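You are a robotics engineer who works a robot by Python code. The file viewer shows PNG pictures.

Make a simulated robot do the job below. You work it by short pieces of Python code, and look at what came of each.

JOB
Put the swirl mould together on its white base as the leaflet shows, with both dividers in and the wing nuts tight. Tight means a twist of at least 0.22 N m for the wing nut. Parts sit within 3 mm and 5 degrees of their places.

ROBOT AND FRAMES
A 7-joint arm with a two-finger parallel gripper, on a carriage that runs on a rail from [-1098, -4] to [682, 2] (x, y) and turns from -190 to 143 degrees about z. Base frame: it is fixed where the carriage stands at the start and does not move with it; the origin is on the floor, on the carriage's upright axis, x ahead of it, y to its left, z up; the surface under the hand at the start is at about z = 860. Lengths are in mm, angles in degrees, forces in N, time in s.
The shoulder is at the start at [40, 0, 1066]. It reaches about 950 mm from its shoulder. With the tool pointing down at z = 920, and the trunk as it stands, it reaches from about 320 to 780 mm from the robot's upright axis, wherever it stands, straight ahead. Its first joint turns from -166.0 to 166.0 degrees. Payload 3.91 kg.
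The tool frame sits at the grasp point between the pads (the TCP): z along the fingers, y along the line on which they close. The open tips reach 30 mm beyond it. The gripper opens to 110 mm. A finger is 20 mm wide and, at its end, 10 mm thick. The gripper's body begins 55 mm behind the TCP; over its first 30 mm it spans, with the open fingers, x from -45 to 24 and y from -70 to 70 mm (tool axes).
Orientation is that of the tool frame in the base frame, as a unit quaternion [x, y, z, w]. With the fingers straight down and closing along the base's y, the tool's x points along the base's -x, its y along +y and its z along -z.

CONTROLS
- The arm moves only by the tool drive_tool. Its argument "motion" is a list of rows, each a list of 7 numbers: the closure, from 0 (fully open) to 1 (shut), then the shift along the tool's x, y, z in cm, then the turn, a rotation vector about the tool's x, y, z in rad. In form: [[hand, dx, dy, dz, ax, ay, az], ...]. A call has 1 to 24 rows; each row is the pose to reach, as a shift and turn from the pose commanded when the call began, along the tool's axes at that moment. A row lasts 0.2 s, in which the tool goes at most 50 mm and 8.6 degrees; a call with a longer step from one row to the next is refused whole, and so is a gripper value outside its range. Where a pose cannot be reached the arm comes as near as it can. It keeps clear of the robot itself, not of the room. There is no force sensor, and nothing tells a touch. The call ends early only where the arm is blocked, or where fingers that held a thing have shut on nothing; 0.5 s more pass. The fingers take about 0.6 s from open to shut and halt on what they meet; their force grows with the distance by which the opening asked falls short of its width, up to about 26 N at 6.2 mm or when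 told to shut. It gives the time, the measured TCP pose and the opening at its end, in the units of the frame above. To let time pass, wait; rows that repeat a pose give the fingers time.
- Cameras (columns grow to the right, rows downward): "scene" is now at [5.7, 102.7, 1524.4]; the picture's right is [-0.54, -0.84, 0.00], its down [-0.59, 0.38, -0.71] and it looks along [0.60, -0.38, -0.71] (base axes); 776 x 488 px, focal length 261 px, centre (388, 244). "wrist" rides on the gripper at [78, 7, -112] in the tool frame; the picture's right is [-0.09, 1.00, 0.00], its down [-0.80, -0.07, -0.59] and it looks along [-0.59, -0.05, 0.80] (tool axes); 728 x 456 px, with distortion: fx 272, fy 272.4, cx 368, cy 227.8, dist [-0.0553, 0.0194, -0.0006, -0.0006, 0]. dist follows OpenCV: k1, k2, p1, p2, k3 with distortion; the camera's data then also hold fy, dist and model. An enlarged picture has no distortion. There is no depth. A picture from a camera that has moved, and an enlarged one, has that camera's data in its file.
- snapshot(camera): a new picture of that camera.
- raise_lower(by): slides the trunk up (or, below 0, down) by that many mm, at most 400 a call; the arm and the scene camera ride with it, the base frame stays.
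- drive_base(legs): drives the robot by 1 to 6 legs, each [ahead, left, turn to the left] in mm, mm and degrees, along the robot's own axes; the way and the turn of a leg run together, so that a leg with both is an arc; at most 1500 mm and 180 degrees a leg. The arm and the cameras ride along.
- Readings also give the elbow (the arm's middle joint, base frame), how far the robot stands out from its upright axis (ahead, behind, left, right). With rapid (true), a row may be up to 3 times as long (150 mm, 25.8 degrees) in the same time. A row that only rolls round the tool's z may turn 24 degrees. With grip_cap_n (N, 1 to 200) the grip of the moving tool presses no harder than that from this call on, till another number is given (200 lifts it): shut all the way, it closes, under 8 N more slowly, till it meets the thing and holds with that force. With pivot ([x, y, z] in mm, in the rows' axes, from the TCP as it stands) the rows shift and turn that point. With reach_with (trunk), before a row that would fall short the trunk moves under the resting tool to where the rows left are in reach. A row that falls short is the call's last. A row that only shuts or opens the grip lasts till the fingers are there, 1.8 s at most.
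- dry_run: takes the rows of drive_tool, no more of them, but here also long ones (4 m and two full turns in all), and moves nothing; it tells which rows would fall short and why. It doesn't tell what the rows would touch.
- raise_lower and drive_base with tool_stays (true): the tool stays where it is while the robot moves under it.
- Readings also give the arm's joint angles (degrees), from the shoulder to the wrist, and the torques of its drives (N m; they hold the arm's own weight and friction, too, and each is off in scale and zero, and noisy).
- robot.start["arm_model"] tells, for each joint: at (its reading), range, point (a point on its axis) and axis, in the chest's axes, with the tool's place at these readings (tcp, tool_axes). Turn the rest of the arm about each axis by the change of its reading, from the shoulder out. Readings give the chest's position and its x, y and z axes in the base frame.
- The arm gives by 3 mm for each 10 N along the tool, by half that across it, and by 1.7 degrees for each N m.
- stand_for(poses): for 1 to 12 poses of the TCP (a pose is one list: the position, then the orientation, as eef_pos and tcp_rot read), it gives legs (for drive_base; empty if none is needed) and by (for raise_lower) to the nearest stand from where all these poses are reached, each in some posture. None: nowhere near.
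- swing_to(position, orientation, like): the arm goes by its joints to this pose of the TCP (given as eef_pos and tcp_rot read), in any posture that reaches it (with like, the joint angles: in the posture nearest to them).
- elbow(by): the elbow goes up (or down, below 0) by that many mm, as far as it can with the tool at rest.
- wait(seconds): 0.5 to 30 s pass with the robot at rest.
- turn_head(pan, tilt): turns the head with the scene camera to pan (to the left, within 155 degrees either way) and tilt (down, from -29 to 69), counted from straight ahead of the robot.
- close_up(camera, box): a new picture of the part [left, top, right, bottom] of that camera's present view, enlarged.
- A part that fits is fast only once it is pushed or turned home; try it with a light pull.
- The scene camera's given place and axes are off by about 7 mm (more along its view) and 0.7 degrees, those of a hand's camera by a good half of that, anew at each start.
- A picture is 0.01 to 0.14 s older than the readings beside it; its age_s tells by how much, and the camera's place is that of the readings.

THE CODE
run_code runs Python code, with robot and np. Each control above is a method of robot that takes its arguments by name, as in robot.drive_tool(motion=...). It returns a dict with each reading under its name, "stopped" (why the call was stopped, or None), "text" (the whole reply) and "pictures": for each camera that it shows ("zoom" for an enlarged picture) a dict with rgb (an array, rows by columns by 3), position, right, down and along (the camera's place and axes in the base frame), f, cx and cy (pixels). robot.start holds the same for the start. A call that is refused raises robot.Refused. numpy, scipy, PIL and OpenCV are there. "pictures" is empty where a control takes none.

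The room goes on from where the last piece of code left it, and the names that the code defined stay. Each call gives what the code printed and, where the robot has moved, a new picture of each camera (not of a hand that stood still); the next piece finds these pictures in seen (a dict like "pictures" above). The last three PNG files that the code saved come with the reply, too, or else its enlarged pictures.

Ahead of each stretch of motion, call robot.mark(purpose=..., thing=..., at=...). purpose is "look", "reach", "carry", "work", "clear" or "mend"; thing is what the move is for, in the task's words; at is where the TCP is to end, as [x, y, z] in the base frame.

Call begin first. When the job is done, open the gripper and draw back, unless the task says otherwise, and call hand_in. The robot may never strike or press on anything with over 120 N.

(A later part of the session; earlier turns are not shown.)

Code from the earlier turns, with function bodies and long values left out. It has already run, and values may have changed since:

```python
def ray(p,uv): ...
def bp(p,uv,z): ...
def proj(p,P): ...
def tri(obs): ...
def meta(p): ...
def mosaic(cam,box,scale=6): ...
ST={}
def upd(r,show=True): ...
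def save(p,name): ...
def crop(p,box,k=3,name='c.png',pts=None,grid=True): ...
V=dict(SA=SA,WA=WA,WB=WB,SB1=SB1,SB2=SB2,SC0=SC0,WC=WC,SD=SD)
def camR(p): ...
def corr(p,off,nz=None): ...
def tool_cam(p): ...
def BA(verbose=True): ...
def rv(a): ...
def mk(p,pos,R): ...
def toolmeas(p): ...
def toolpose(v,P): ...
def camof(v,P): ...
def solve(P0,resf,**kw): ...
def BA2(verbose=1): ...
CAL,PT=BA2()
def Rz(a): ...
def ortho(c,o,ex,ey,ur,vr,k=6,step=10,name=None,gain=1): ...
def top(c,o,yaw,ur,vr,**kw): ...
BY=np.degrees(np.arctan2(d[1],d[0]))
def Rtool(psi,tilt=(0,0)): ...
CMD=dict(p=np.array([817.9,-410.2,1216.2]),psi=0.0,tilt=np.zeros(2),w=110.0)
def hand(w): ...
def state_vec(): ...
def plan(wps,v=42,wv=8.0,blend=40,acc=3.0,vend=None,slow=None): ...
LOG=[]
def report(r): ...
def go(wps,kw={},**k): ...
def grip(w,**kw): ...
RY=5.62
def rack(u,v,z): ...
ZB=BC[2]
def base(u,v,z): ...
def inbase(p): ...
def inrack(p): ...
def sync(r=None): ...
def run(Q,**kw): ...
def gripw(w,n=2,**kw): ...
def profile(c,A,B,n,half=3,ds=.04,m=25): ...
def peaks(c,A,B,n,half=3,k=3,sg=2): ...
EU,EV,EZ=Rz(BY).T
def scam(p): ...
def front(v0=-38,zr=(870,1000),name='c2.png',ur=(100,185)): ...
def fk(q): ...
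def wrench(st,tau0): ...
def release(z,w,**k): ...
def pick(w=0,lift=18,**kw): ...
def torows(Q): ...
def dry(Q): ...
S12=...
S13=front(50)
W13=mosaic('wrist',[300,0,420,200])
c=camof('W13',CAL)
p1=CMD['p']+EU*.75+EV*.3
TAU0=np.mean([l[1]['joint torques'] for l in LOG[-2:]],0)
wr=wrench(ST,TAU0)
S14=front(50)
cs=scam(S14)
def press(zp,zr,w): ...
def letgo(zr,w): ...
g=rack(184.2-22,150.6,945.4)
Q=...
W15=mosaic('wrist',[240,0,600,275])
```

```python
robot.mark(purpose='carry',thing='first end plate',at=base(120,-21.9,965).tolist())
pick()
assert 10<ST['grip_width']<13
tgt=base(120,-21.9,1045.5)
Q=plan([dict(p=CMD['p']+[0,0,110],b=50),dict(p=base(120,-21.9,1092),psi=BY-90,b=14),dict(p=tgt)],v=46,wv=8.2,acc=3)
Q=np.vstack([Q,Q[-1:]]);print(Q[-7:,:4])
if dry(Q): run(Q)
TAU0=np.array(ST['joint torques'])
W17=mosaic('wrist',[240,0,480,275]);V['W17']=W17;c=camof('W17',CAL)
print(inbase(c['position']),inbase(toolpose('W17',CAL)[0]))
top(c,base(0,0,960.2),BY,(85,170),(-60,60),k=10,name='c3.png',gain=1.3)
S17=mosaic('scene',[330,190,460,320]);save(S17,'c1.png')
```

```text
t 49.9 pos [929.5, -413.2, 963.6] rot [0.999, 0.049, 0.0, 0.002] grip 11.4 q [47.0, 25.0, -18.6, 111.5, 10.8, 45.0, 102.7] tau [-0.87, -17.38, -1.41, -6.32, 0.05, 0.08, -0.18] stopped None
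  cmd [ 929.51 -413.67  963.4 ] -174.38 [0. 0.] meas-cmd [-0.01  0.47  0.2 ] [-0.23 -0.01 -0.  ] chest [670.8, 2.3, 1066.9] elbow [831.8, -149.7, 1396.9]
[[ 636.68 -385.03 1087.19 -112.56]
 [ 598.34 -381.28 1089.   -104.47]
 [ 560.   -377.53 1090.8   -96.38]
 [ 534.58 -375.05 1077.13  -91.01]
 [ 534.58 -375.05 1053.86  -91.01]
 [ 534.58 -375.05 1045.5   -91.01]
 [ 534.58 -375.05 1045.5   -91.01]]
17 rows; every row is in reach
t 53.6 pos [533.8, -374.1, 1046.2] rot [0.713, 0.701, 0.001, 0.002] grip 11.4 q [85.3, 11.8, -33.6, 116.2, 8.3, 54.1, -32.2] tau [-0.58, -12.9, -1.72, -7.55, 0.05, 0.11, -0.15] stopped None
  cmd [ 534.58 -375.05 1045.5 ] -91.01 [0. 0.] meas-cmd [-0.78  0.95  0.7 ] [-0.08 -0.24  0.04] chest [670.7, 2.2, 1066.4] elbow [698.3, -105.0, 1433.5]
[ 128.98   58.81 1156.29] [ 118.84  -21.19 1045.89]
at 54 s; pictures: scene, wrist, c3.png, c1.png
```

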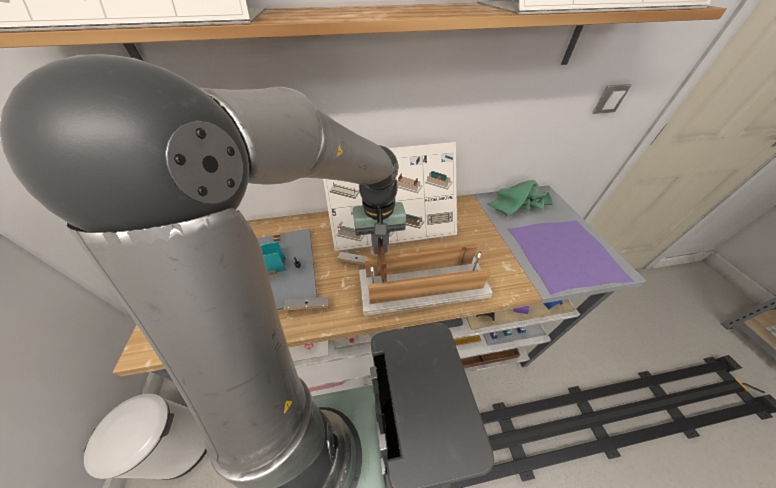

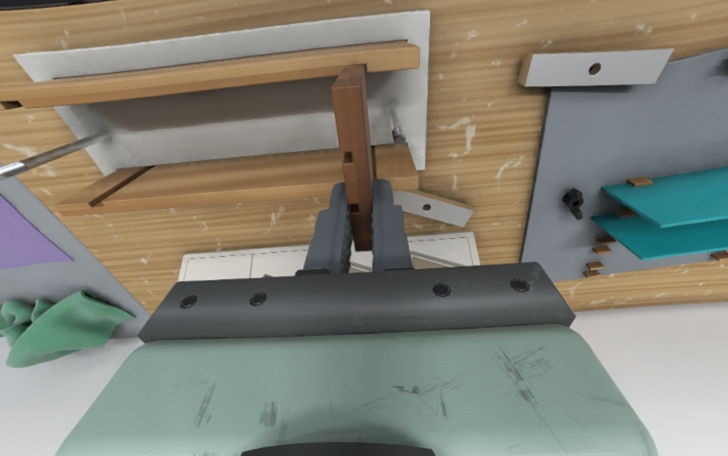

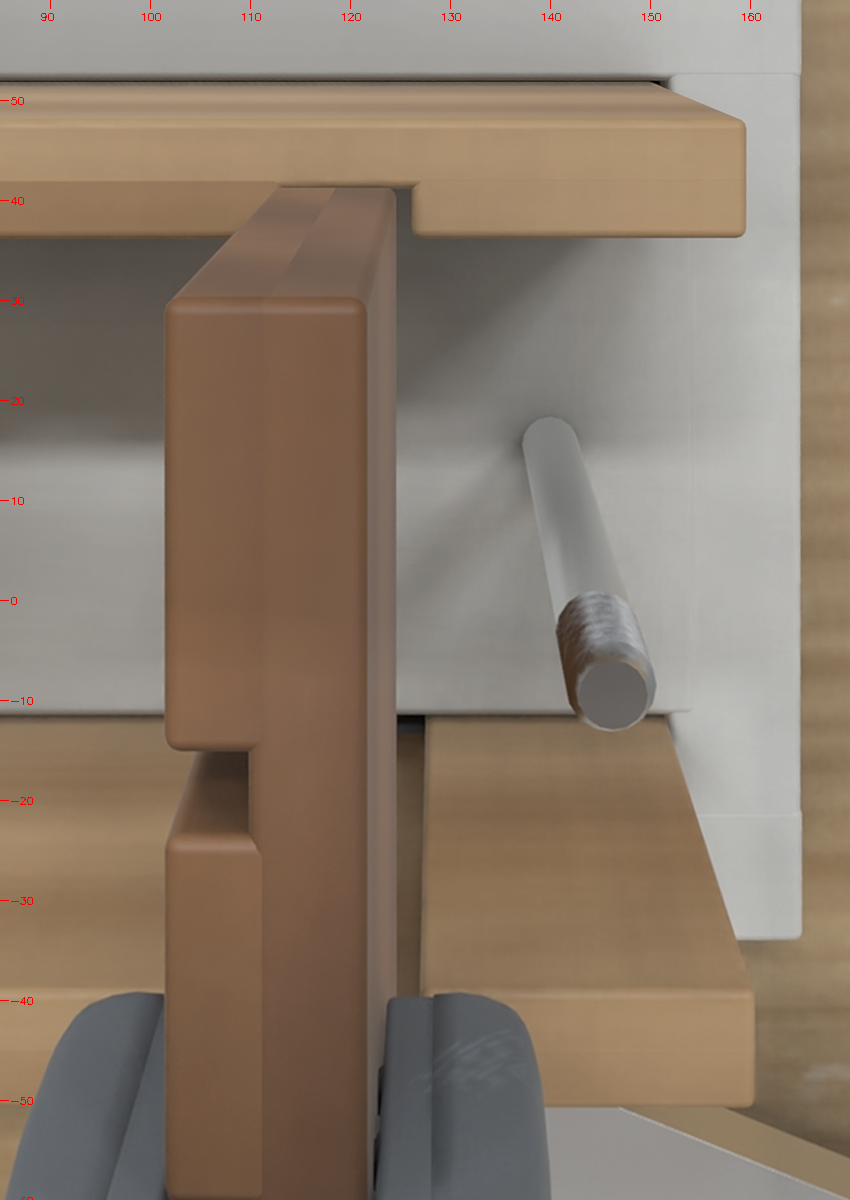

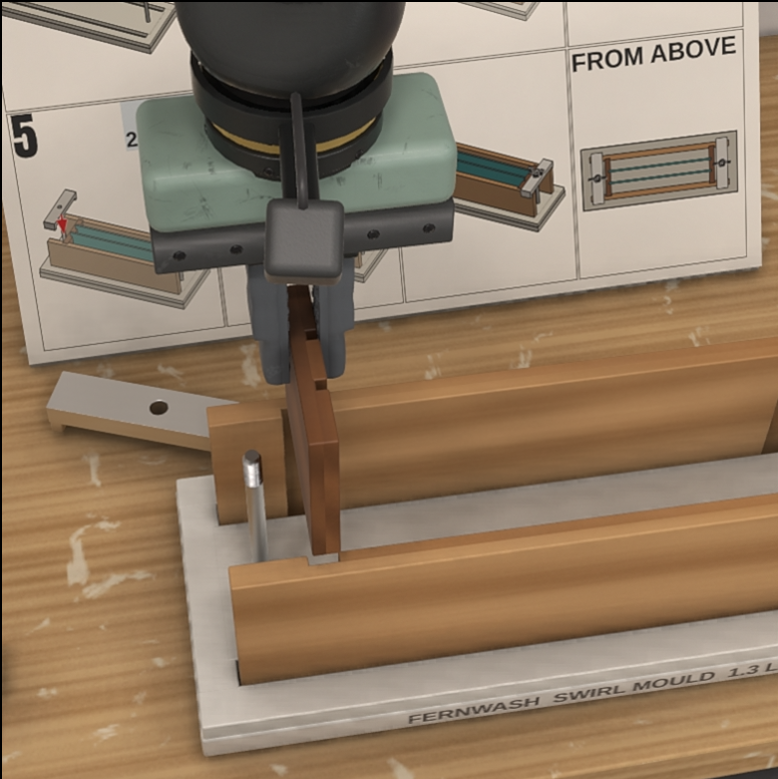

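```python
def about(off_tool,Pw,psi,tilt,w=None):
    """state row that puts the tool-frame point off_tool at Pw"""
    return np.r_[np.array(Pw)-Rtool(psi,tilt)@off_tool,psi,tilt,CMD['w'] if w is None else w]
def end_entry(du,dv,dz,dpsi,off):
    """du,dv,dz: shift that takes the near bottom corner to the near slot's floor at the side's top"""
    c0=CMD['p']+Rtool(CMD['psi'],CMD['tilt'])@off+du*EU+dv*EV+dz*EZ;psi=CMD['psi']+dpsi
    seq=[(-.5,3,-1.3),(-1,1.5,-2.5),(-1,-.3,-2.5),(-1,-1.9,-2.5),(0,-2.3,-2.5),(.7,-2.6,-2.5),(.7,-4,-2),(.7,-6.5,-1.2),(.5,-10,-.4),(.3,-14,0)]
    return np.array([about(off,c0+a*EV+b*EZ,psi,[t,0]) for a,b,t in seq])
off=np.array([62.8,0,81.4])
Q=end_entry(119.6-118.65,41.3-41.65,-4.3,.6,off);print(np.c_[[inbase(q[:3]) for q in Q],Q[:,3:]])
run(Q);print(wrench(ST,TAU0))
W18=mosaic('wrist',[240,0,480,275]);V['W18']=W18;c=camof('W18',CAL)
print(inbase(c['position']),inbase(toolpose('W18',CAL)[0]))
top(c,base(0,0,960.2),BY,(85,170),(-60,60),k=10,name='c3.png',gain=1.3)
S18=mosaic('scene',[330,190,460,320]);save(S18,'c1.png')
```

```text
[[ 121.57  -20.88 1045.6   -90.41   -1.3     0.      0.  ]
 [ 121.54  -19.64 1045.36  -90.41   -2.5     0.      0.  ]
 [ 121.54  -19.64 1043.56  -90.41   -2.5     0.      0.  ]
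 [ 121.54  -19.64 1041.96  -90.41   -2.5     0.      0.  ]
 [ 121.54  -18.64 1041.56  -90.41   -2.5     0.      0.  ]
 [ 121.54  -17.94 1041.26  -90.41   -2.5     0.      0.  ]
 [ 121.56  -18.67 1039.34  -90.41   -2.      0.      0.  ]
 [ 121.58  -19.83 1036.    -90.41   -1.2     0.      0.  ]
 [ 121.6   -21.18 1031.64  -90.41   -0.4     0.      0.  ]
 [ 121.61  -21.95 1027.2   -90.41    0.      0.      0.  ]]
t 56.1 pos [535.3, -374.9, 1027.9] rot [0.711, 0.703, -0.002, 0.0] grip 11.4 q [85.3, 13.3, -33.3, 117.8, 9.4, 51.2, -33.3] tau [-2.41, -13.33, -0.24, -5.88, 0.4, 0.51, -0.09] stopped None
  cmd [ 536.18 -375.12 1027.2 ] -90.41 [0. 0.] meas-cmd [-0.88  0.22  0.7 ] [-0.16  0.16 -0.24] chest [670.6, 2.2, 1066.4] elbow [701.4, -117.0, 1429.0]
[-6.61 -4.04  0.31  0.71 -0.79  0.06]
[ 130.89   58.76 1137.78] [ 120.42  -21.46 1027.57]
at 56 s; pictures: scene, wrist, c3.png, c1.png
```

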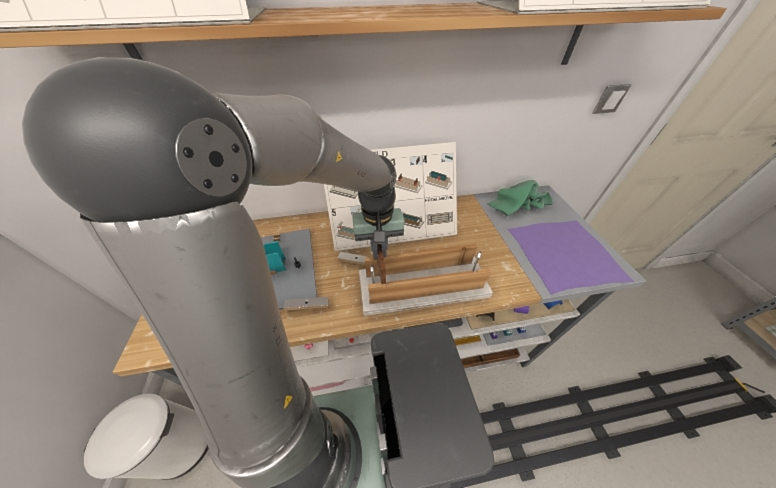

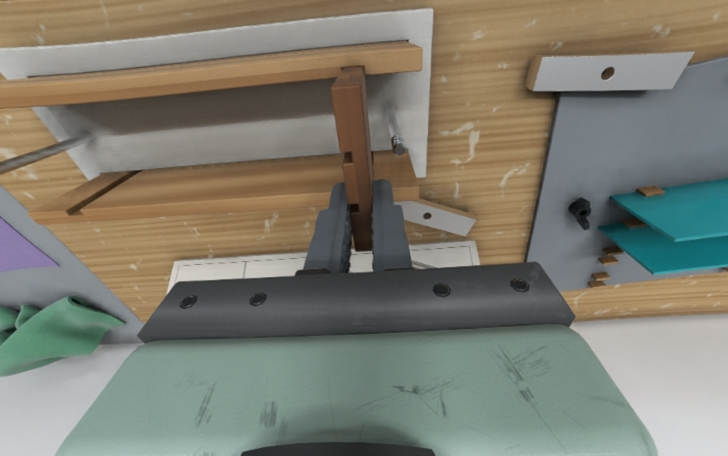

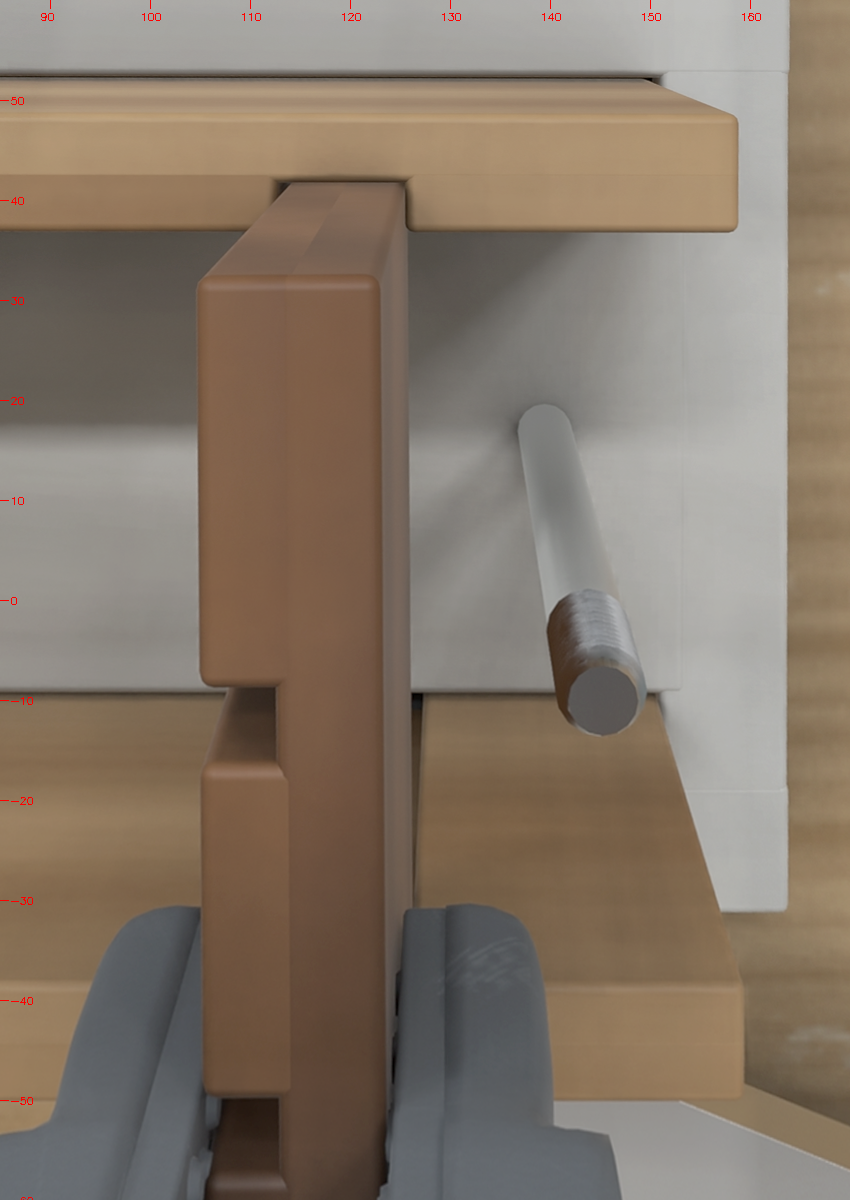

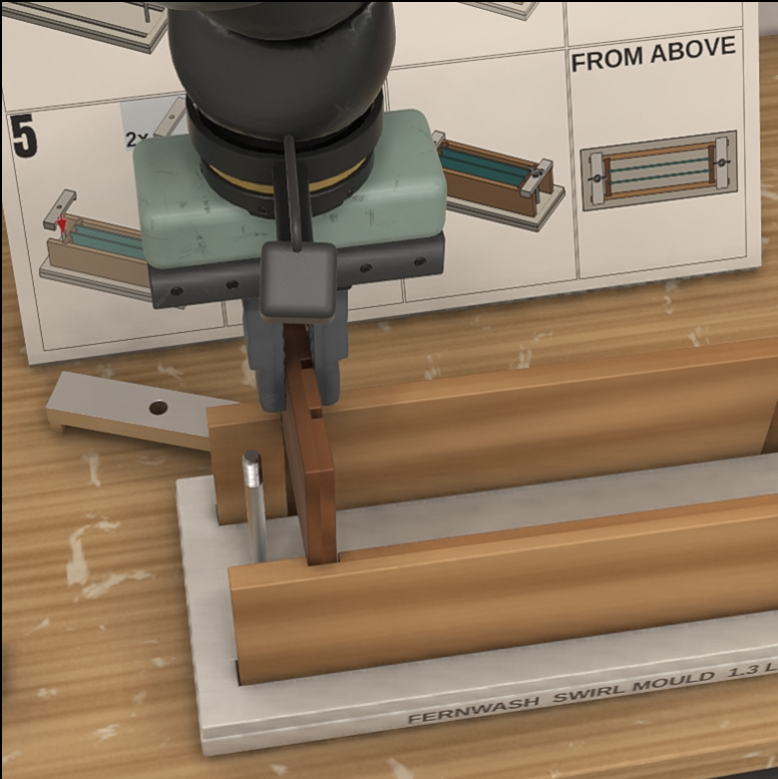

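```python
p1=CMD['p']-EU*.9-EV*.5
go([dict(p=p1+[0,0,-2],b=1),dict(p=np.r_[p1[:2],1000])],v=7,acc=1.5)
wr=wrench(ST,TAU0);print(wr)
if wr[2]<4 and abs(wr[0])<6 and ST['eef_pos'][2]-CMD['p'][2]<2:
    go([dict(p=np.r_[p1[:2],966])],v=9,acc=2);print(wrench(ST,TAU0))
W19=mosaic('wrist',[240,0,480,275]);V['W19']=W19;c=camof('W19',CAL)
print(inbase(c['position']),inbase(toolpose('W19',CAL)[0]))
top(c,base(0,0,960.2),BY,(85,170),(-60,60),k=10,name='c3.png',gain=1.3)
```

```text
t 57.6 pos [536.0, -375.8, 1001.2] rot [0.71, 0.704, 0.001, 0.002] grip 11.4 q [86.6, 16.2, -32.5, 119.4, 12.1, 47.5, -35.9] tau [-0.87, -13.69, -1.41, -6.4, 0.05, 0.03, -0.1] stopped None
  cmd [ 535.28 -375.61 1000.  ] -90.41 [0. 0.] meas-cmd [ 0.72 -0.19  1.2 ] [-0.08 -0.24 -0.07] chest [670.8, 2.2, 1066.4] elbow [698.9, -136.4, 1423.9]
[-3.31 -4.69 -0.22  0.99 -0.75  0.05]
t 59.0 pos [534.9, -376.0, 966.8] rot [0.71, 0.704, 0.001, 0.002] grip 11.4 q [88.3, 20.0, -31.0, 121.2, 15.5, 42.5, -38.8] tau [-0.7, -14.84, -1.94, -6.31, -0.07, 0.04, -0.08] stopped None
  cmd [ 535.28 -375.61  966.  ] -90.41 [0. 0.] meas-cmd [-0.38 -0.39  0.8 ] [-0.08 -0.24 -0.07] chest [670.8, 2.3, 1066.4] elbow [693.2, -160.8, 1410.7]
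[-4.02 -7.31 -3.34  1.38 -1.05  0.08]
[ 129.45   57.93 1076.49] [119.98 -22.15 966.09]
at 59 s; pictures: scene, wrist, c3.png
```

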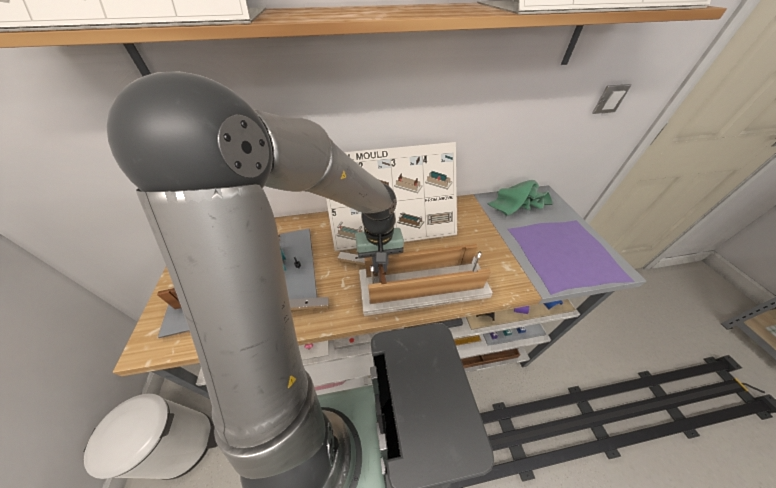

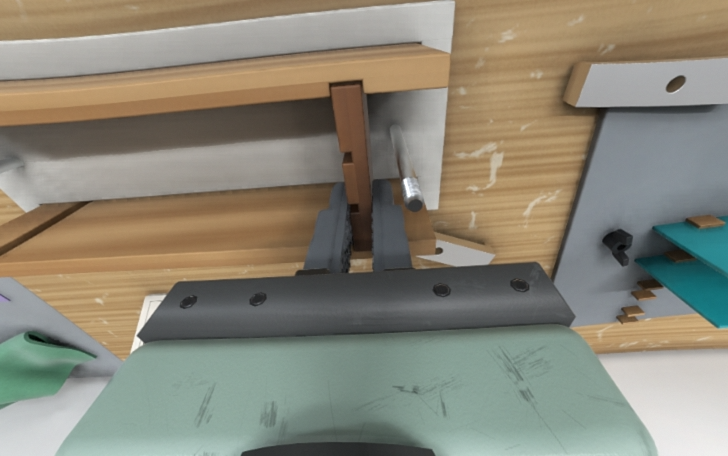

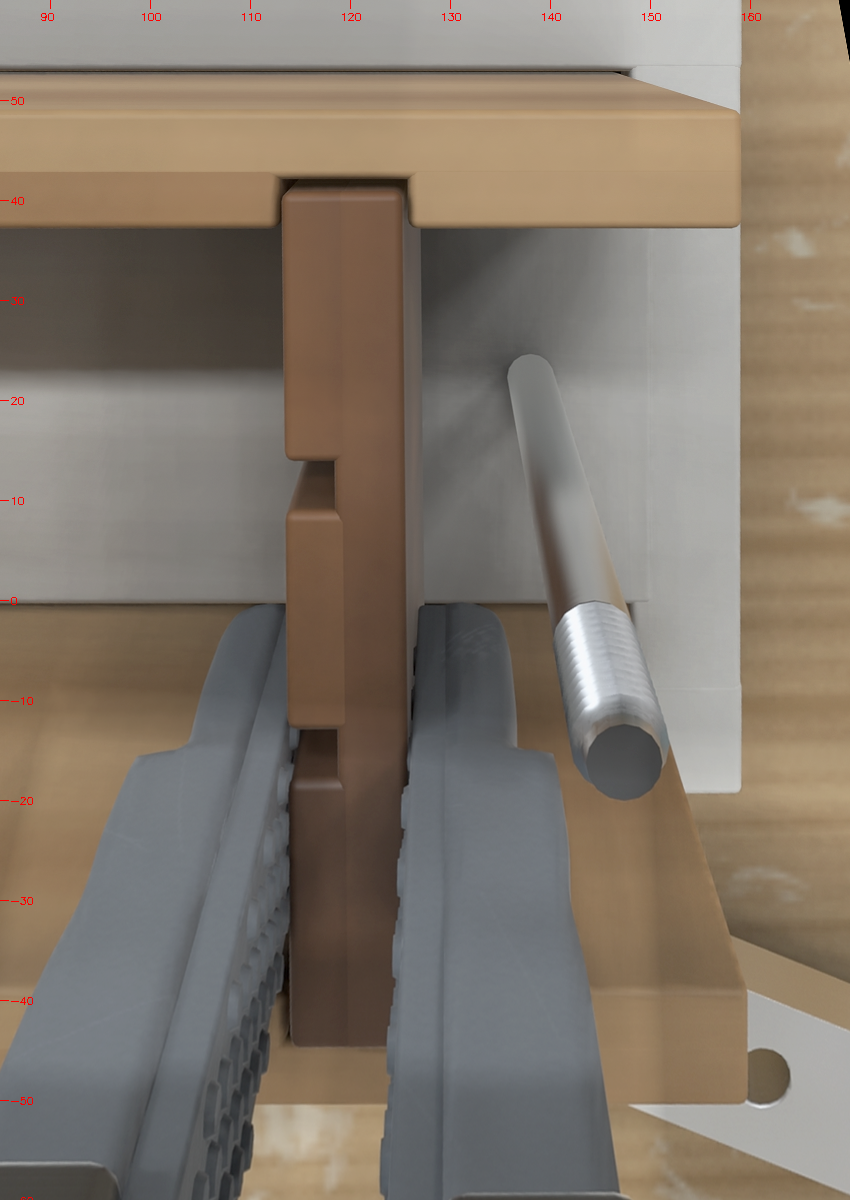

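```python
TAU0=np.array(ST['joint torques'])
robot.mark(purpose='work',thing='first end plate',at=np.r_[CMD['p'][:2],965].tolist())
press(960.5,965,26)
robot.mark(purpose='clear',thing='first end plate',at=np.r_[CMD['p'][:2],1050].tolist())
letgo(965,30)
e2=inrack((PT['e2a']+PT['e2b'])/2);print(e2,inrack((PT['e1a']+PT['e1b'])/2))
g=rack(e2[0]+20.3,150.7,945.4)
robot.mark(purpose='reach',thing='second end plate',at=g.tolist())
Q=plan([dict(p=np.r_[CMD['p'][:2],1060],b=35),dict(p=g+[0,0,100],psi=RY,b=40),dict(p=g)],v=46,wv=8.2)
if dry(Q): run(Q)
W20=mosaic('wrist',[240,0,480,275]);V['W20']=W20
top(camof('W20',CAL),rack(0,0,940.35),RY,(230,355),(120,185),k=10,name='c3.png')
print(inrack(toolpose('W20',CAL)[0]))
S20=mosaic('scene',[350,215,500,320]);save(S20,'c1.png')
```

```text
t 59.8 pos [534.2, -375.9, 963.7] rot [0.71, 0.704, 0.001, 0.0] grip 11.4 q [88.2, 20.3, -31.0, 121.2, 15.5, 42.3, -38.7] tau [-1.59, -9.96, -0.78, -3.68, 0.22, -0.08, -0.07] stopped None
  cmd [ 535.28 -375.61  960.5 ] -90.41 [0. 0.] meas-cmd [-1.08 -0.29  3.2 ] [ 0.08 -0.08 -0.07] chest [670.8, 2.7, 1066.6] elbow [695.3, -161.3, 1411.7]
pressed [-0.4   2.67 13.21 -0.19  0.16  0.01]
t 60.5 pos [534.3, -376.0, 963.6] rot [0.71, 0.704, 0.001, 0.0] grip 30.3 q [88.2, 20.2, -31.0, 121.2, 15.5, 42.3, -38.7] tau [-0.5, -14.7, -1.63, -5.6, 0.11, -0.01, -0.18] stopped None
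  cmd [ 535.28 -375.61  965.  ] -90.41 [0. 0.] meas-cmd [-0.98 -0.39 -1.4 ] [ 0.08 -0.08 -0.07] chest [670.8, 2.3, 1066.3] elbow [694.3, -159.7, 1411.0]
[293.91 150.28 940.34] [184.73 150.01 940.37]
19 rows; every row is in reach
t 64.8 pos [1081.1, -397.6, 946.0] rot [-0.048, 0.999, 0.001, 0.0] grip 30.3 q [48.4, 34.7, 1.4, 96.0, -0.9, 49.3, -52.1] tau [-0.42, -21.71, -0.38, -6.68, 0.05, -0.08, -0.14] stopped None
  cmd [1080.78 -398.69  945.4 ] 5.62 [0. 0.] meas-cmd [0.32 1.09 0.6 ] [ 0.11  0.01 -0.12] chest [670.8, 2.2, 1066.8] elbow [875.6, -180.9, 1358.1]
[314.08 151.71 946.1 ]
at 65 s; pictures: scene, wrist, c3.png, c1.png
```

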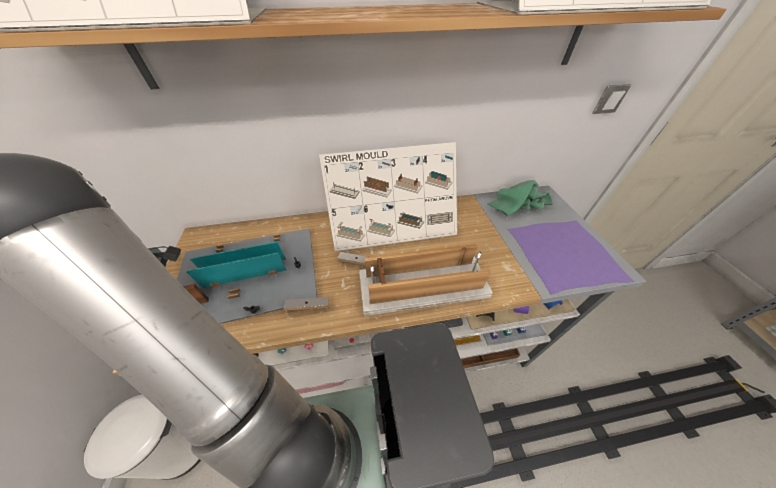

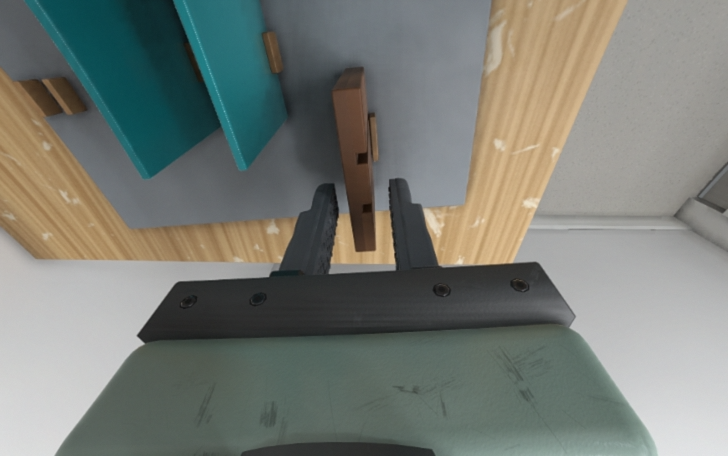

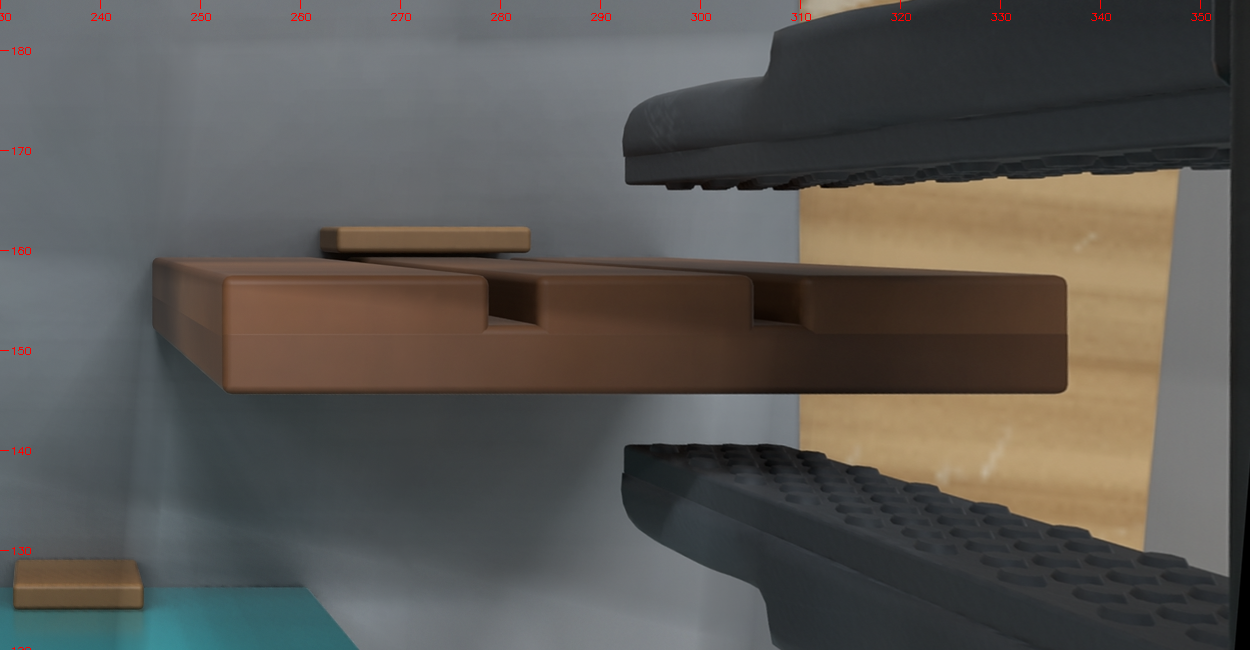

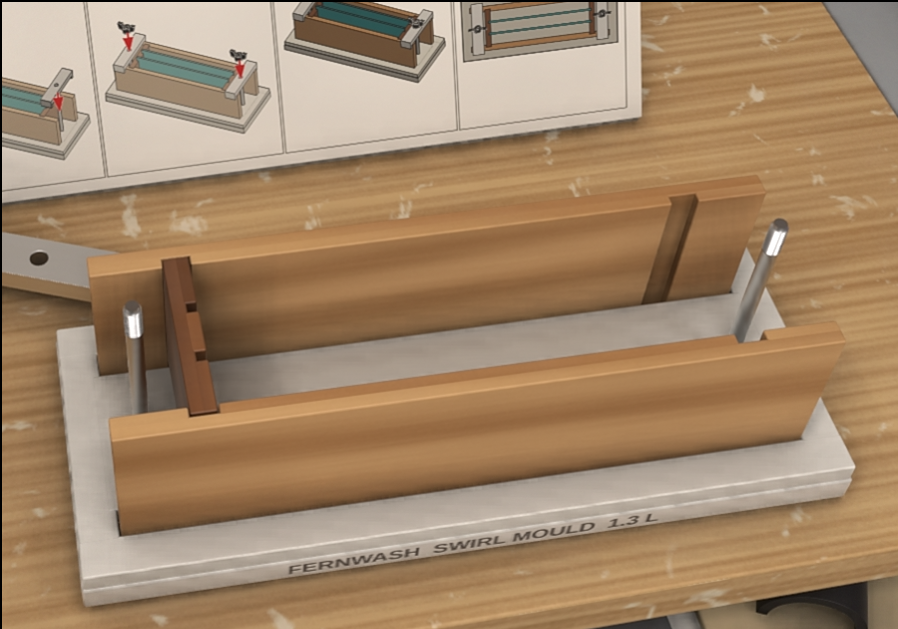

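```python
robot.mark(purpose='carry',thing='second end plate',at=base(-119.3,-21.9,964).tolist())
pick()
assert 10<ST['grip_width']<13
tgt=base(-119.3,-21.9,1045.0)
Q=plan([dict(p=CMD['p']+[0,0,110],b=60),dict(p=base(150,-21.9,1100),psi=-60,b=100),dict(p=base(-119.3,-21.9,1090),psi=-90.45,b=20),dict(p=tgt)],v=48,wv=8.2,acc=2.5)
print(Q[-7:,:4])
if dry(Q): run(Q)
TAU0=np.array(ST['joint torques'])
W21=mosaic('wrist',[240,0,480,275]);V['W21']=W21;c=camof('W21',CAL)
print(inbase(c['position']),inbase(toolpose('W21',CAL)[0]))
top(c,base(0,0,960.2),BY,(-170,-85),(-60,60),k=10,name='c3.png',gain=1.3)
S21=mosaic('scene',[400,200,530,310]);save(S21,'c1.png')
```

```text
t 66.9 pos [1080.4, -398.6, 964.9] rot [-0.048, 0.999, 0.001, 0.0] grip 11.0 q [48.4, 33.2, 1.5, 95.3, -0.8, 51.5, -52.2] tau [-0.42, -21.68, 0.18, -6.99, 0.0, 0.14, -0.16] stopped None
  cmd [1080.78 -398.69  963.4 ] 5.62 [0. 0.] meas-cmd [-0.38  0.09  1.5 ] [ 0.11  0.01 -0.12] chest [670.8, 2.2, 1066.8] elbow [869.6, -174.4, 1363.9]
[[ 480.12 -374.1  1096.81  -69.54]
 [ 433.39 -373.26 1095.13  -74.84]
 [ 386.66 -372.44 1093.39  -80.12]
 [ 339.94 -371.61 1091.66  -85.4 ]
 [ 298.32 -370.88 1082.62  -90.11]
 [ 295.31 -370.82 1054.97  -90.45]
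 [ 295.31 -370.82 1045.    -90.45]]
22 rows; every row is in reach
t 71.7 pos [293.9, -368.5, 1044.4] rot [0.708, 0.706, -0.001, 0.002] grip 11.2 q [112.6, 34.2, -37.7, 87.5, 22.4, 66.0, -64.4] tau [-1.64, -20.72, -3.38, -7.26, -0.1, 0.09, -0.11] stopped None
  cmd [ 295.31 -370.82 1045.  ] -90.45 [0. 0.] meas-cmd [-1.41  2.32 -0.6 ] [-0.24 -0.08  0.29] chest [670.8, 2.3, 1066.4] elbow [598.3, -206.7, 1362.0]
[-111.62   60.82 1154.45] [-120.94  -19.63 1044.31]
at 72 s; pictures: scene, wrist, c3.png, c1.png
```

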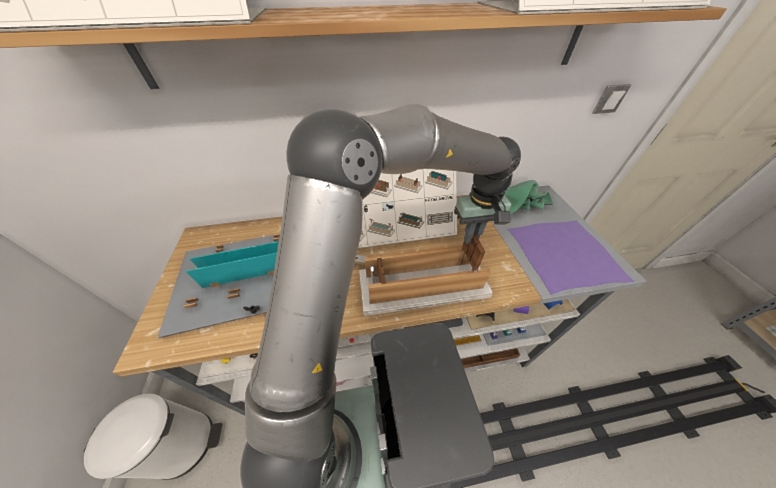

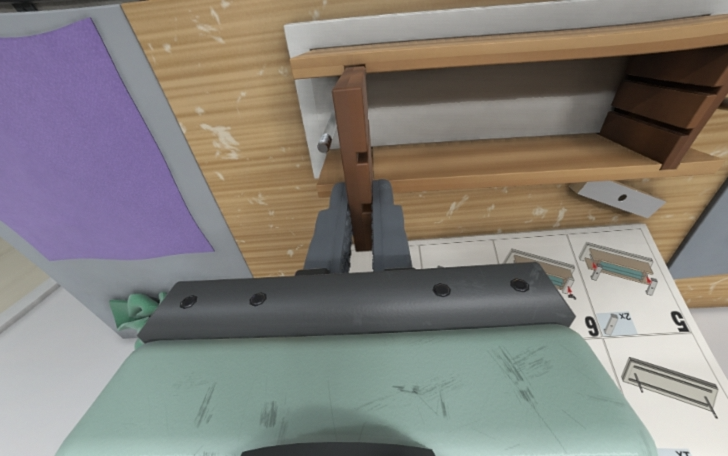

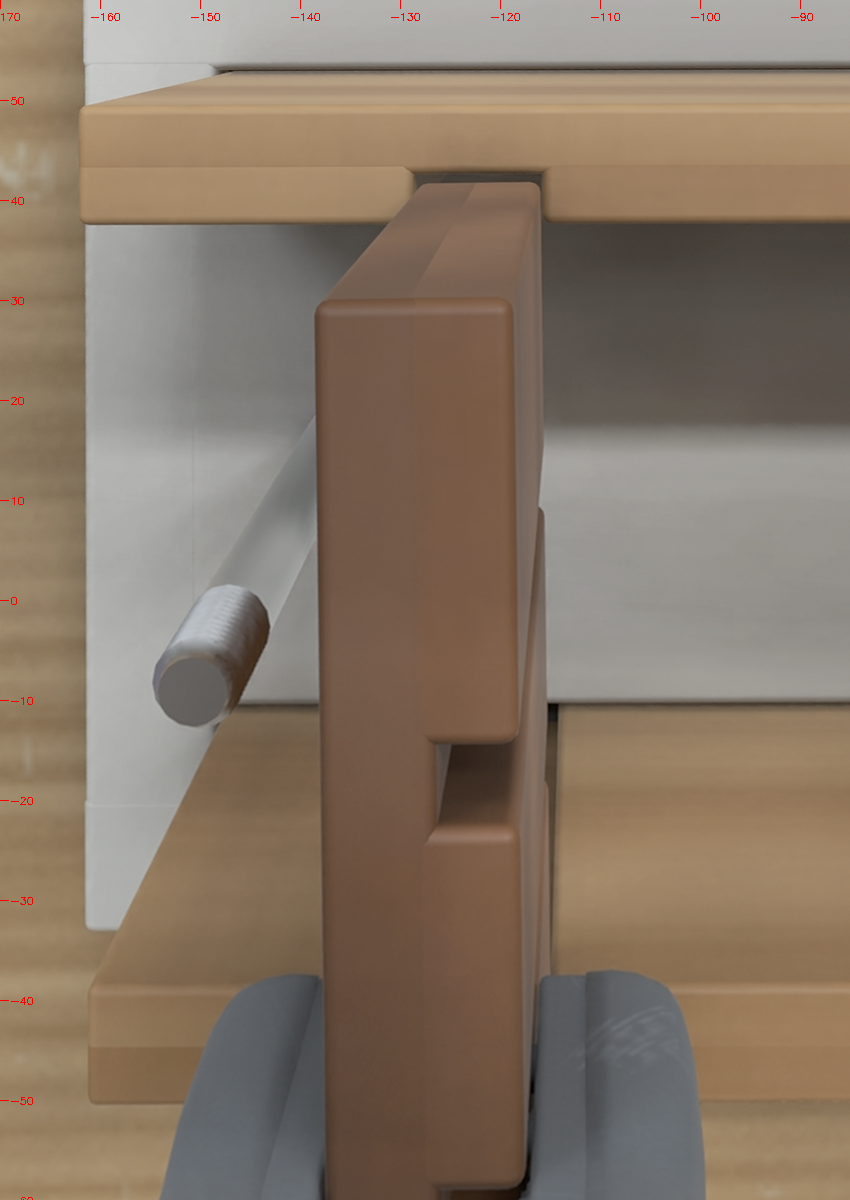

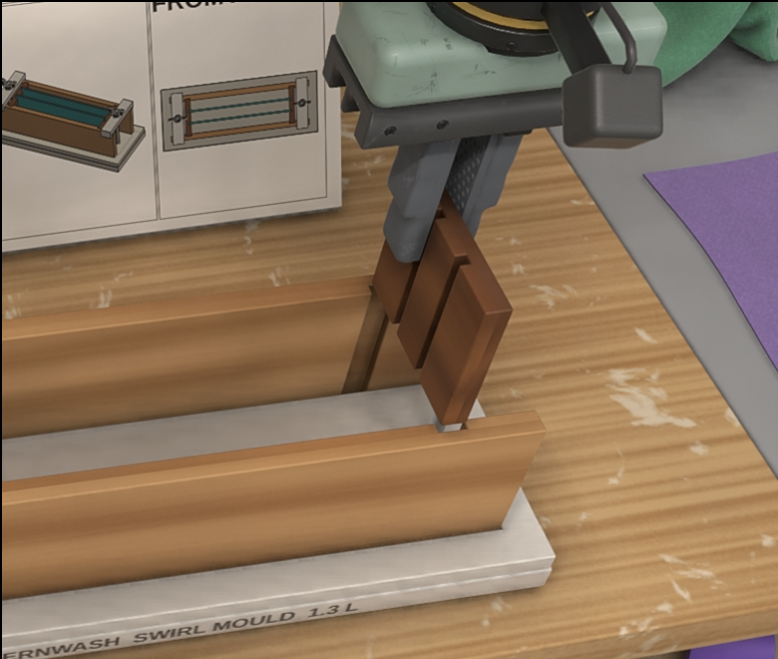

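```python
p1=CMD['p']-EU*.2
go([dict(p=p1+[0,0,-2.2])],v=2,acc=1.5)
W22=mosaic('wrist',[280,30,420,210]);V['W22']=W22;c=camof('W22',CAL)
print(inbase(c['position']),inbase(toolpose('W22',CAL)[0]))
top(c,base(0,0,960.2),BY,(-170,-85),(-60,60),k=10,name='c3.png',gain=1.3)
```

```text
t 72.3 pos [295.3, -370.1, 1042.3] rot [0.708, 0.706, -0.001, 0.002] grip 11.2 q [112.6, 34.2, -37.7, 87.6, 22.4, 65.9, -64.4] tau [-0.74, -20.21, -3.38, -7.46, 0.05, 0.07, -0.11] stopped None
  cmd [ 295.11 -370.82 1042.8 ] -90.45 [0. 0.] meas-cmd [ 0.19  0.72 -0.5 ] [-0.24 -0.08  0.29] chest [670.7, 2.2, 1066.4] elbow [598.3, -206.7, 1362.0]
[-110.25   59.9  1152.45] [-119.57  -20.56 1042.31]
at 72 s; pictures: scene, wrist, c3.png
```

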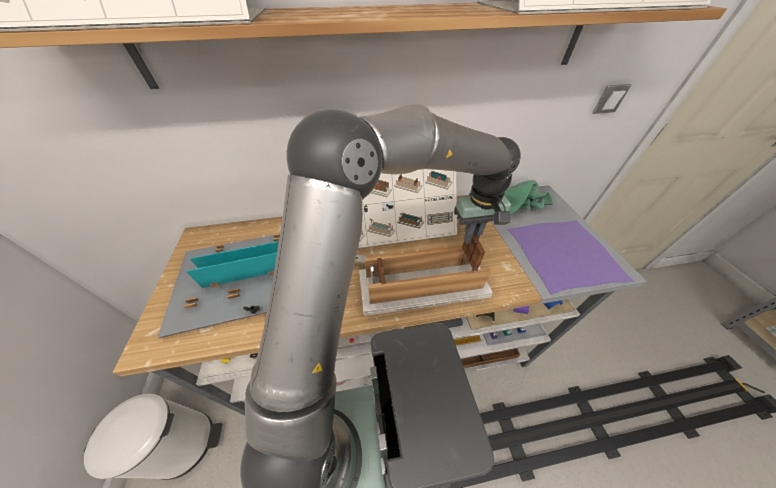

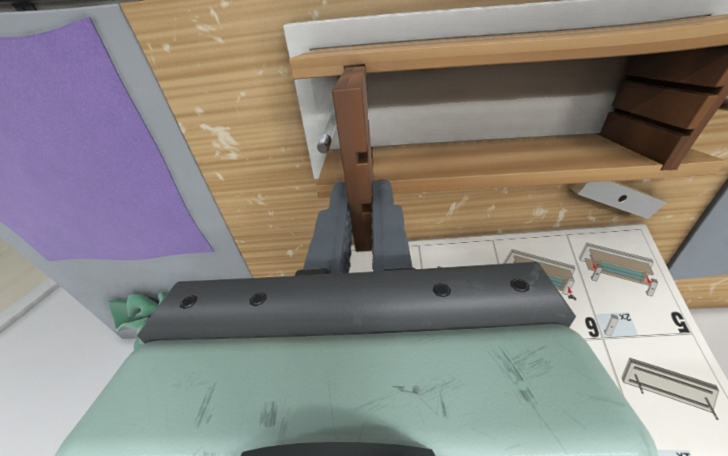

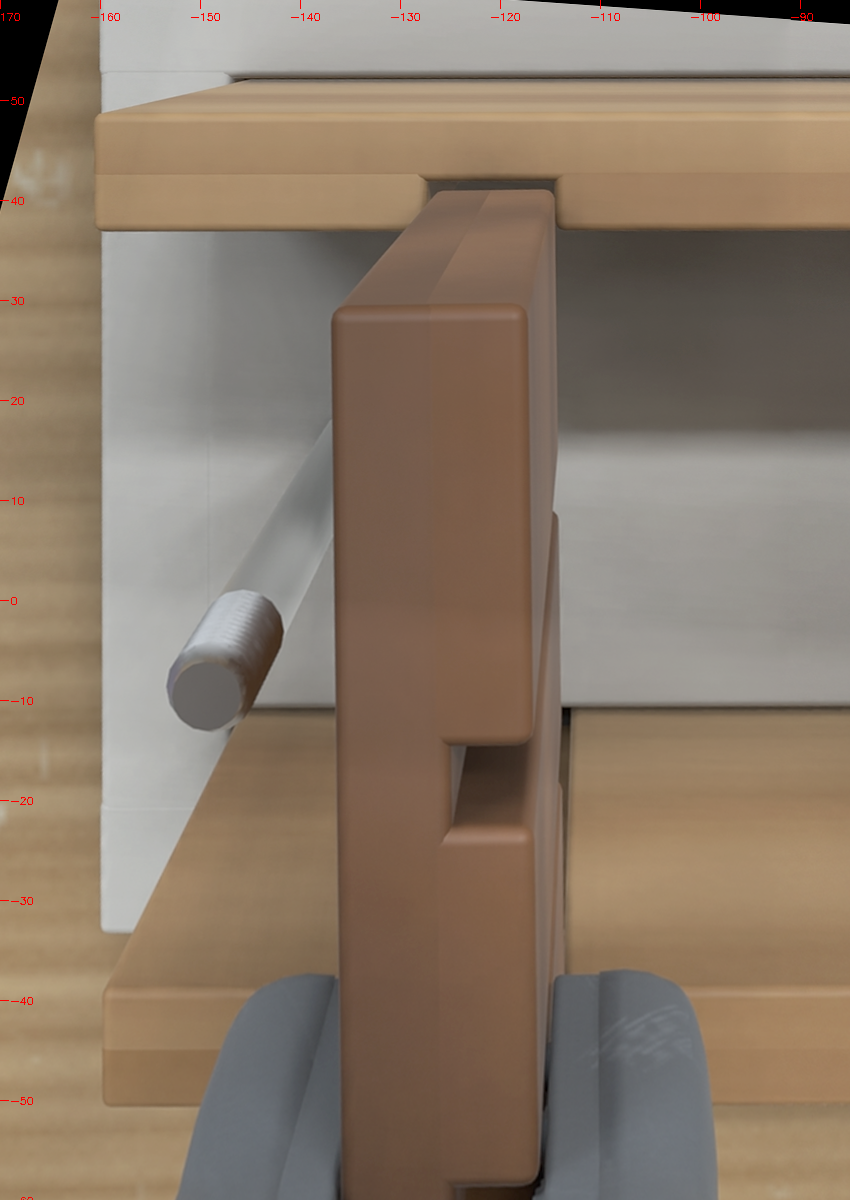

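```python
TAU0=np.mean([l[1]['joint torques'] for l in LOG[-2:]],0)
p1=CMD['p']-EU*.2+EV*.35
go([dict(p=p1+[0,0,-.7],b=.3),dict(p=p1+[0,0,-7])],v=2.5,acc=1.5)
wr=wrench(ST,TAU0);print(wr)
if wr[2]<3 and ST['eef_pos'][2]-CMD['p'][2]<1.6:
    go([dict(p=np.r_[p1[:2],1003]-EV*.15)],v=9,acc=1.5)
    wr=wrench(ST,TAU0);print(wr)
    if wr[2]<4 and ST['eef_pos'][2]-CMD['p'][2]<2:
        go([dict(p=np.r_[p1[:2],966]-EV*.3)],v=9,acc=2);print(wrench(ST,TAU0))
W23=mosaic('wrist',[240,0,480,275]);V['W23']=W23;c=camof('W23',CAL)
print(inbase(c['position']),inbase(toolpose('W23',CAL)[0]))
top(c,base(0,0,960.2),BY,(-170,-85),(-60,60),k=10,name='c3.png',gain=1.3)
```

```text
t 73.5 pos [294.0, -370.2, 1035.8] rot [0.708, 0.706, -0.001, 0.001] grip 11.2 q [112.7, 34.6, -37.5, 88.1, 22.7, 65.0, -64.7] tau [-0.41, -19.94, -3.48, -7.34, 0.11, 0.1, -0.18] stopped None
  cmd [ 294.92 -370.47 1035.8 ] -90.45 [0. 0.] meas-cmd [-0.92  0.27  0.  ] [-0.16  0.    0.29] chest [670.8, 2.3, 1066.4] elbow [596.0, -211.2, 1360.8]
[ 2.56  0.41  0.79  0.08  0.62 -0.07]
t 74.9 pos [294.6, -369.8, 1001.6] rot [0.708, 0.706, -0.001, 0.002] grip 11.2 q [113.4, 36.7, -36.3, 90.3, 24.1, 61.0, -65.9] tau [-0.58, -21.03, -3.22, -7.21, 0.01, 0.04, -0.11] stopped None
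  cmd [ 294.92 -370.62 1003.  ] -90.45 [0. 0.] meas-cmd [-0.32  0.82 -1.4 ] [-0.24 -0.08  0.29] chest [670.7, 2.2, 1066.4] elbow [592.1, -221.6, 1353.6]
[-0.66 -1.36 -0.38  0.34 -0.14 -0.  ]
t 76.4 pos [295.4, -368.6, 965.3] rot [0.708, 0.706, -0.001, 0.001] grip 11.2 q [114.2, 39.3, -34.8, 92.2, 25.8, 56.7, -67.1] tau [-0.55, -20.41, -3.54, -6.49, -0.01, 0.02, -0.17] stopped None
  cmd [ 294.92 -370.77  966.  ] -90.45 [0. 0.] meas-cmd [ 0.48  2.17 -0.7 ] [-0.16  0.    0.29] chest [670.8, 2.3, 1066.4] elbow [582.2, -231.2, 1336.7]
[-1.33 -2.67  0.97  0.62 -0.3  -0.06]
[-109.83   60.33 1075.65] [-119.31  -19.97  965.41]
at 76 s; pictures: scene, wrist, c3.png
```

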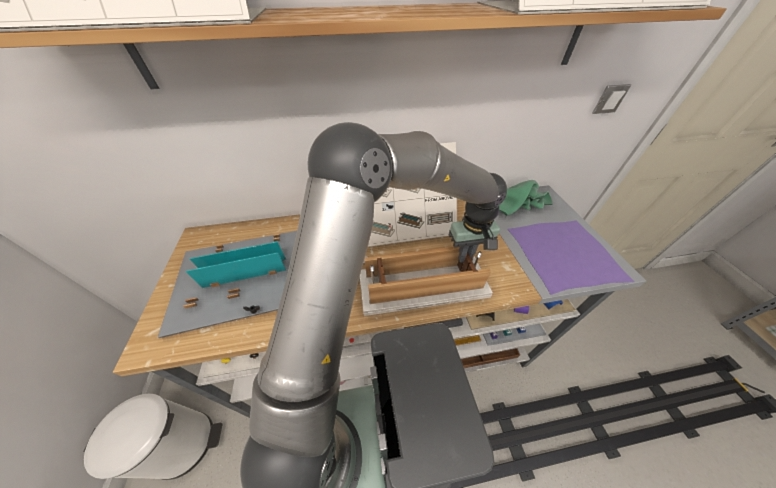

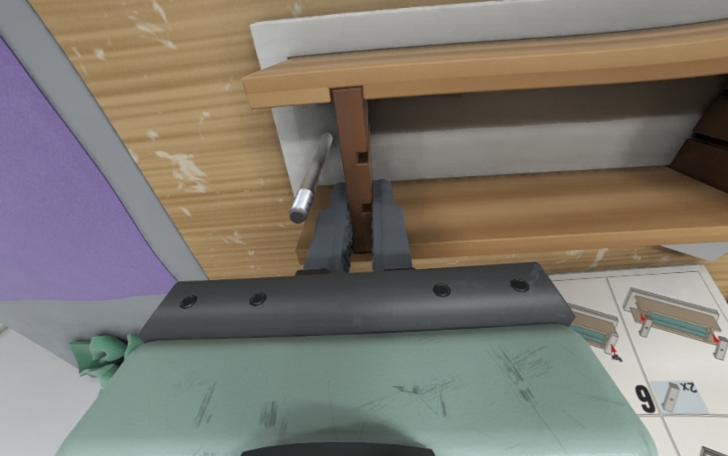

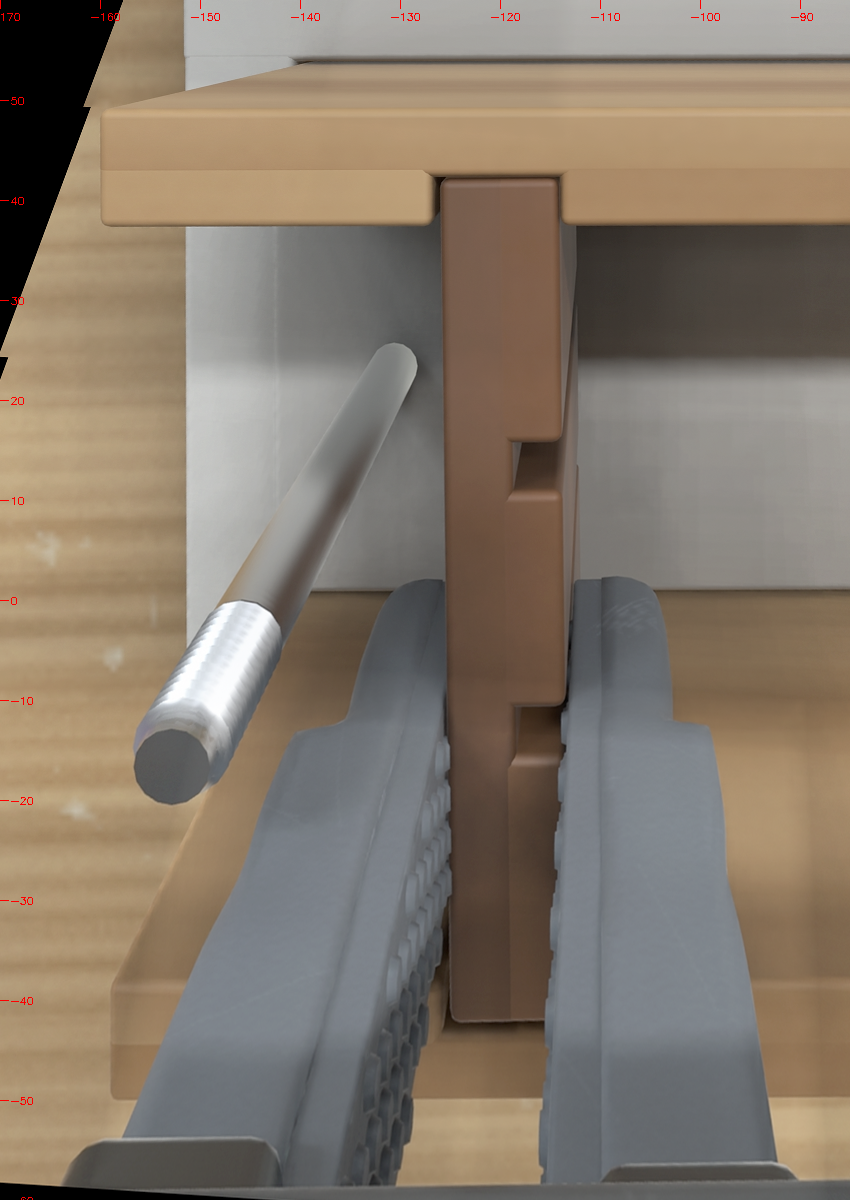

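```python
TAU0=np.array(ST['joint torques'])
robot.mark(purpose='work',thing='second end plate',at=np.r_[CMD['p'][:2],965].tolist())
press(960.5,965,26)
robot.mark(purpose='clear',thing='second end plate',at=base(-10,-30,1050).tolist())
letgo(965,30)
go([dict(p=np.r_[CMD['p'][:2],1050],b=35),dict(p=base(-10,-30,1050),psi=-76)],v=46)
W24=mosaic('wrist',[40,0,690,240]);V['W24']=W24;c=camof('W24',CAL)
print(inbase(c['position']),inbase(toolpose('W24',CAL)[0]))
a=top(c,base(0,0,960.2),BY,(-170,-95),(-55,55),k=11,gain=1.3);b=top(c,base(0,0,960.2),BY,(95,170),(-55,55),k=11,gain=1.3)
save(np.hstack([a,b]),'c3.png')
```

```text
t 77.2 pos [295.2, -368.8, 965.1] rot [0.709, 0.706, 0.002, 0.002] grip 11.2 q [114.3, 39.6, -34.7, 91.9, 25.8, 56.9, -67.0] tau [-0.8, -14.93, -1.85, -4.48, 0.38, -0.54, -0.16] stopped None
  cmd [ 294.92 -370.77  960.5 ] -90.45 [0. 0.] meas-cmd [0.28 1.97 4.6 ] [-0.   -0.32  0.21] chest [671.3, 2.8, 1066.6] elbow [581.5, -232.7, 1340.1]
pressed [ 2.39  2.58 11.39  0.11  0.16  0.01]
t 78.0 pos [294.9, -371.3, 964.7] rot [0.709, 0.706, 0.002, 0.002] grip 30.6 q [114.3, 39.6, -34.7, 91.8, 25.8, 57.0, -66.9] tau [-1.08, -22.18, -3.43, -6.69, -0.05, 0.02, -0.13] stopped None
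  cmd [ 294.92 -370.77  965.  ] -90.45 [0. 0.] meas-cmd [-0.02 -0.53 -0.3 ] [-0.   -0.32  0.21] chest [670.8, 2.3, 1066.3] elbow [581.5, -232.7, 1340.1]
t 79.9 pos [404.5, -379.1, 1046.8] rot [0.618, 0.786, -0.004, -0.001] grip 30.6 q [100.4, 22.9, -35.7, 102.3, 15.3, 59.3, -65.5] tau [-0.86, -16.69, -2.12, -7.06, -0.02, -0.04, -0.1] stopped None
  cmd [ 404.45 -380.85 1050.  ] -76.0 [0. 0.] meas-cmd [ 0.05  1.75 -3.2 ] [-0.29  0.37 -0.35] chest [670.7, 2.3, 1066.4] elbow [656.1, -166.4, 1403.3]
[ -19.95   52.24 1157.42] [ -10.77  -28.27 1047.31]
at 80 s; pictures: scene, wrist, c3.png
```

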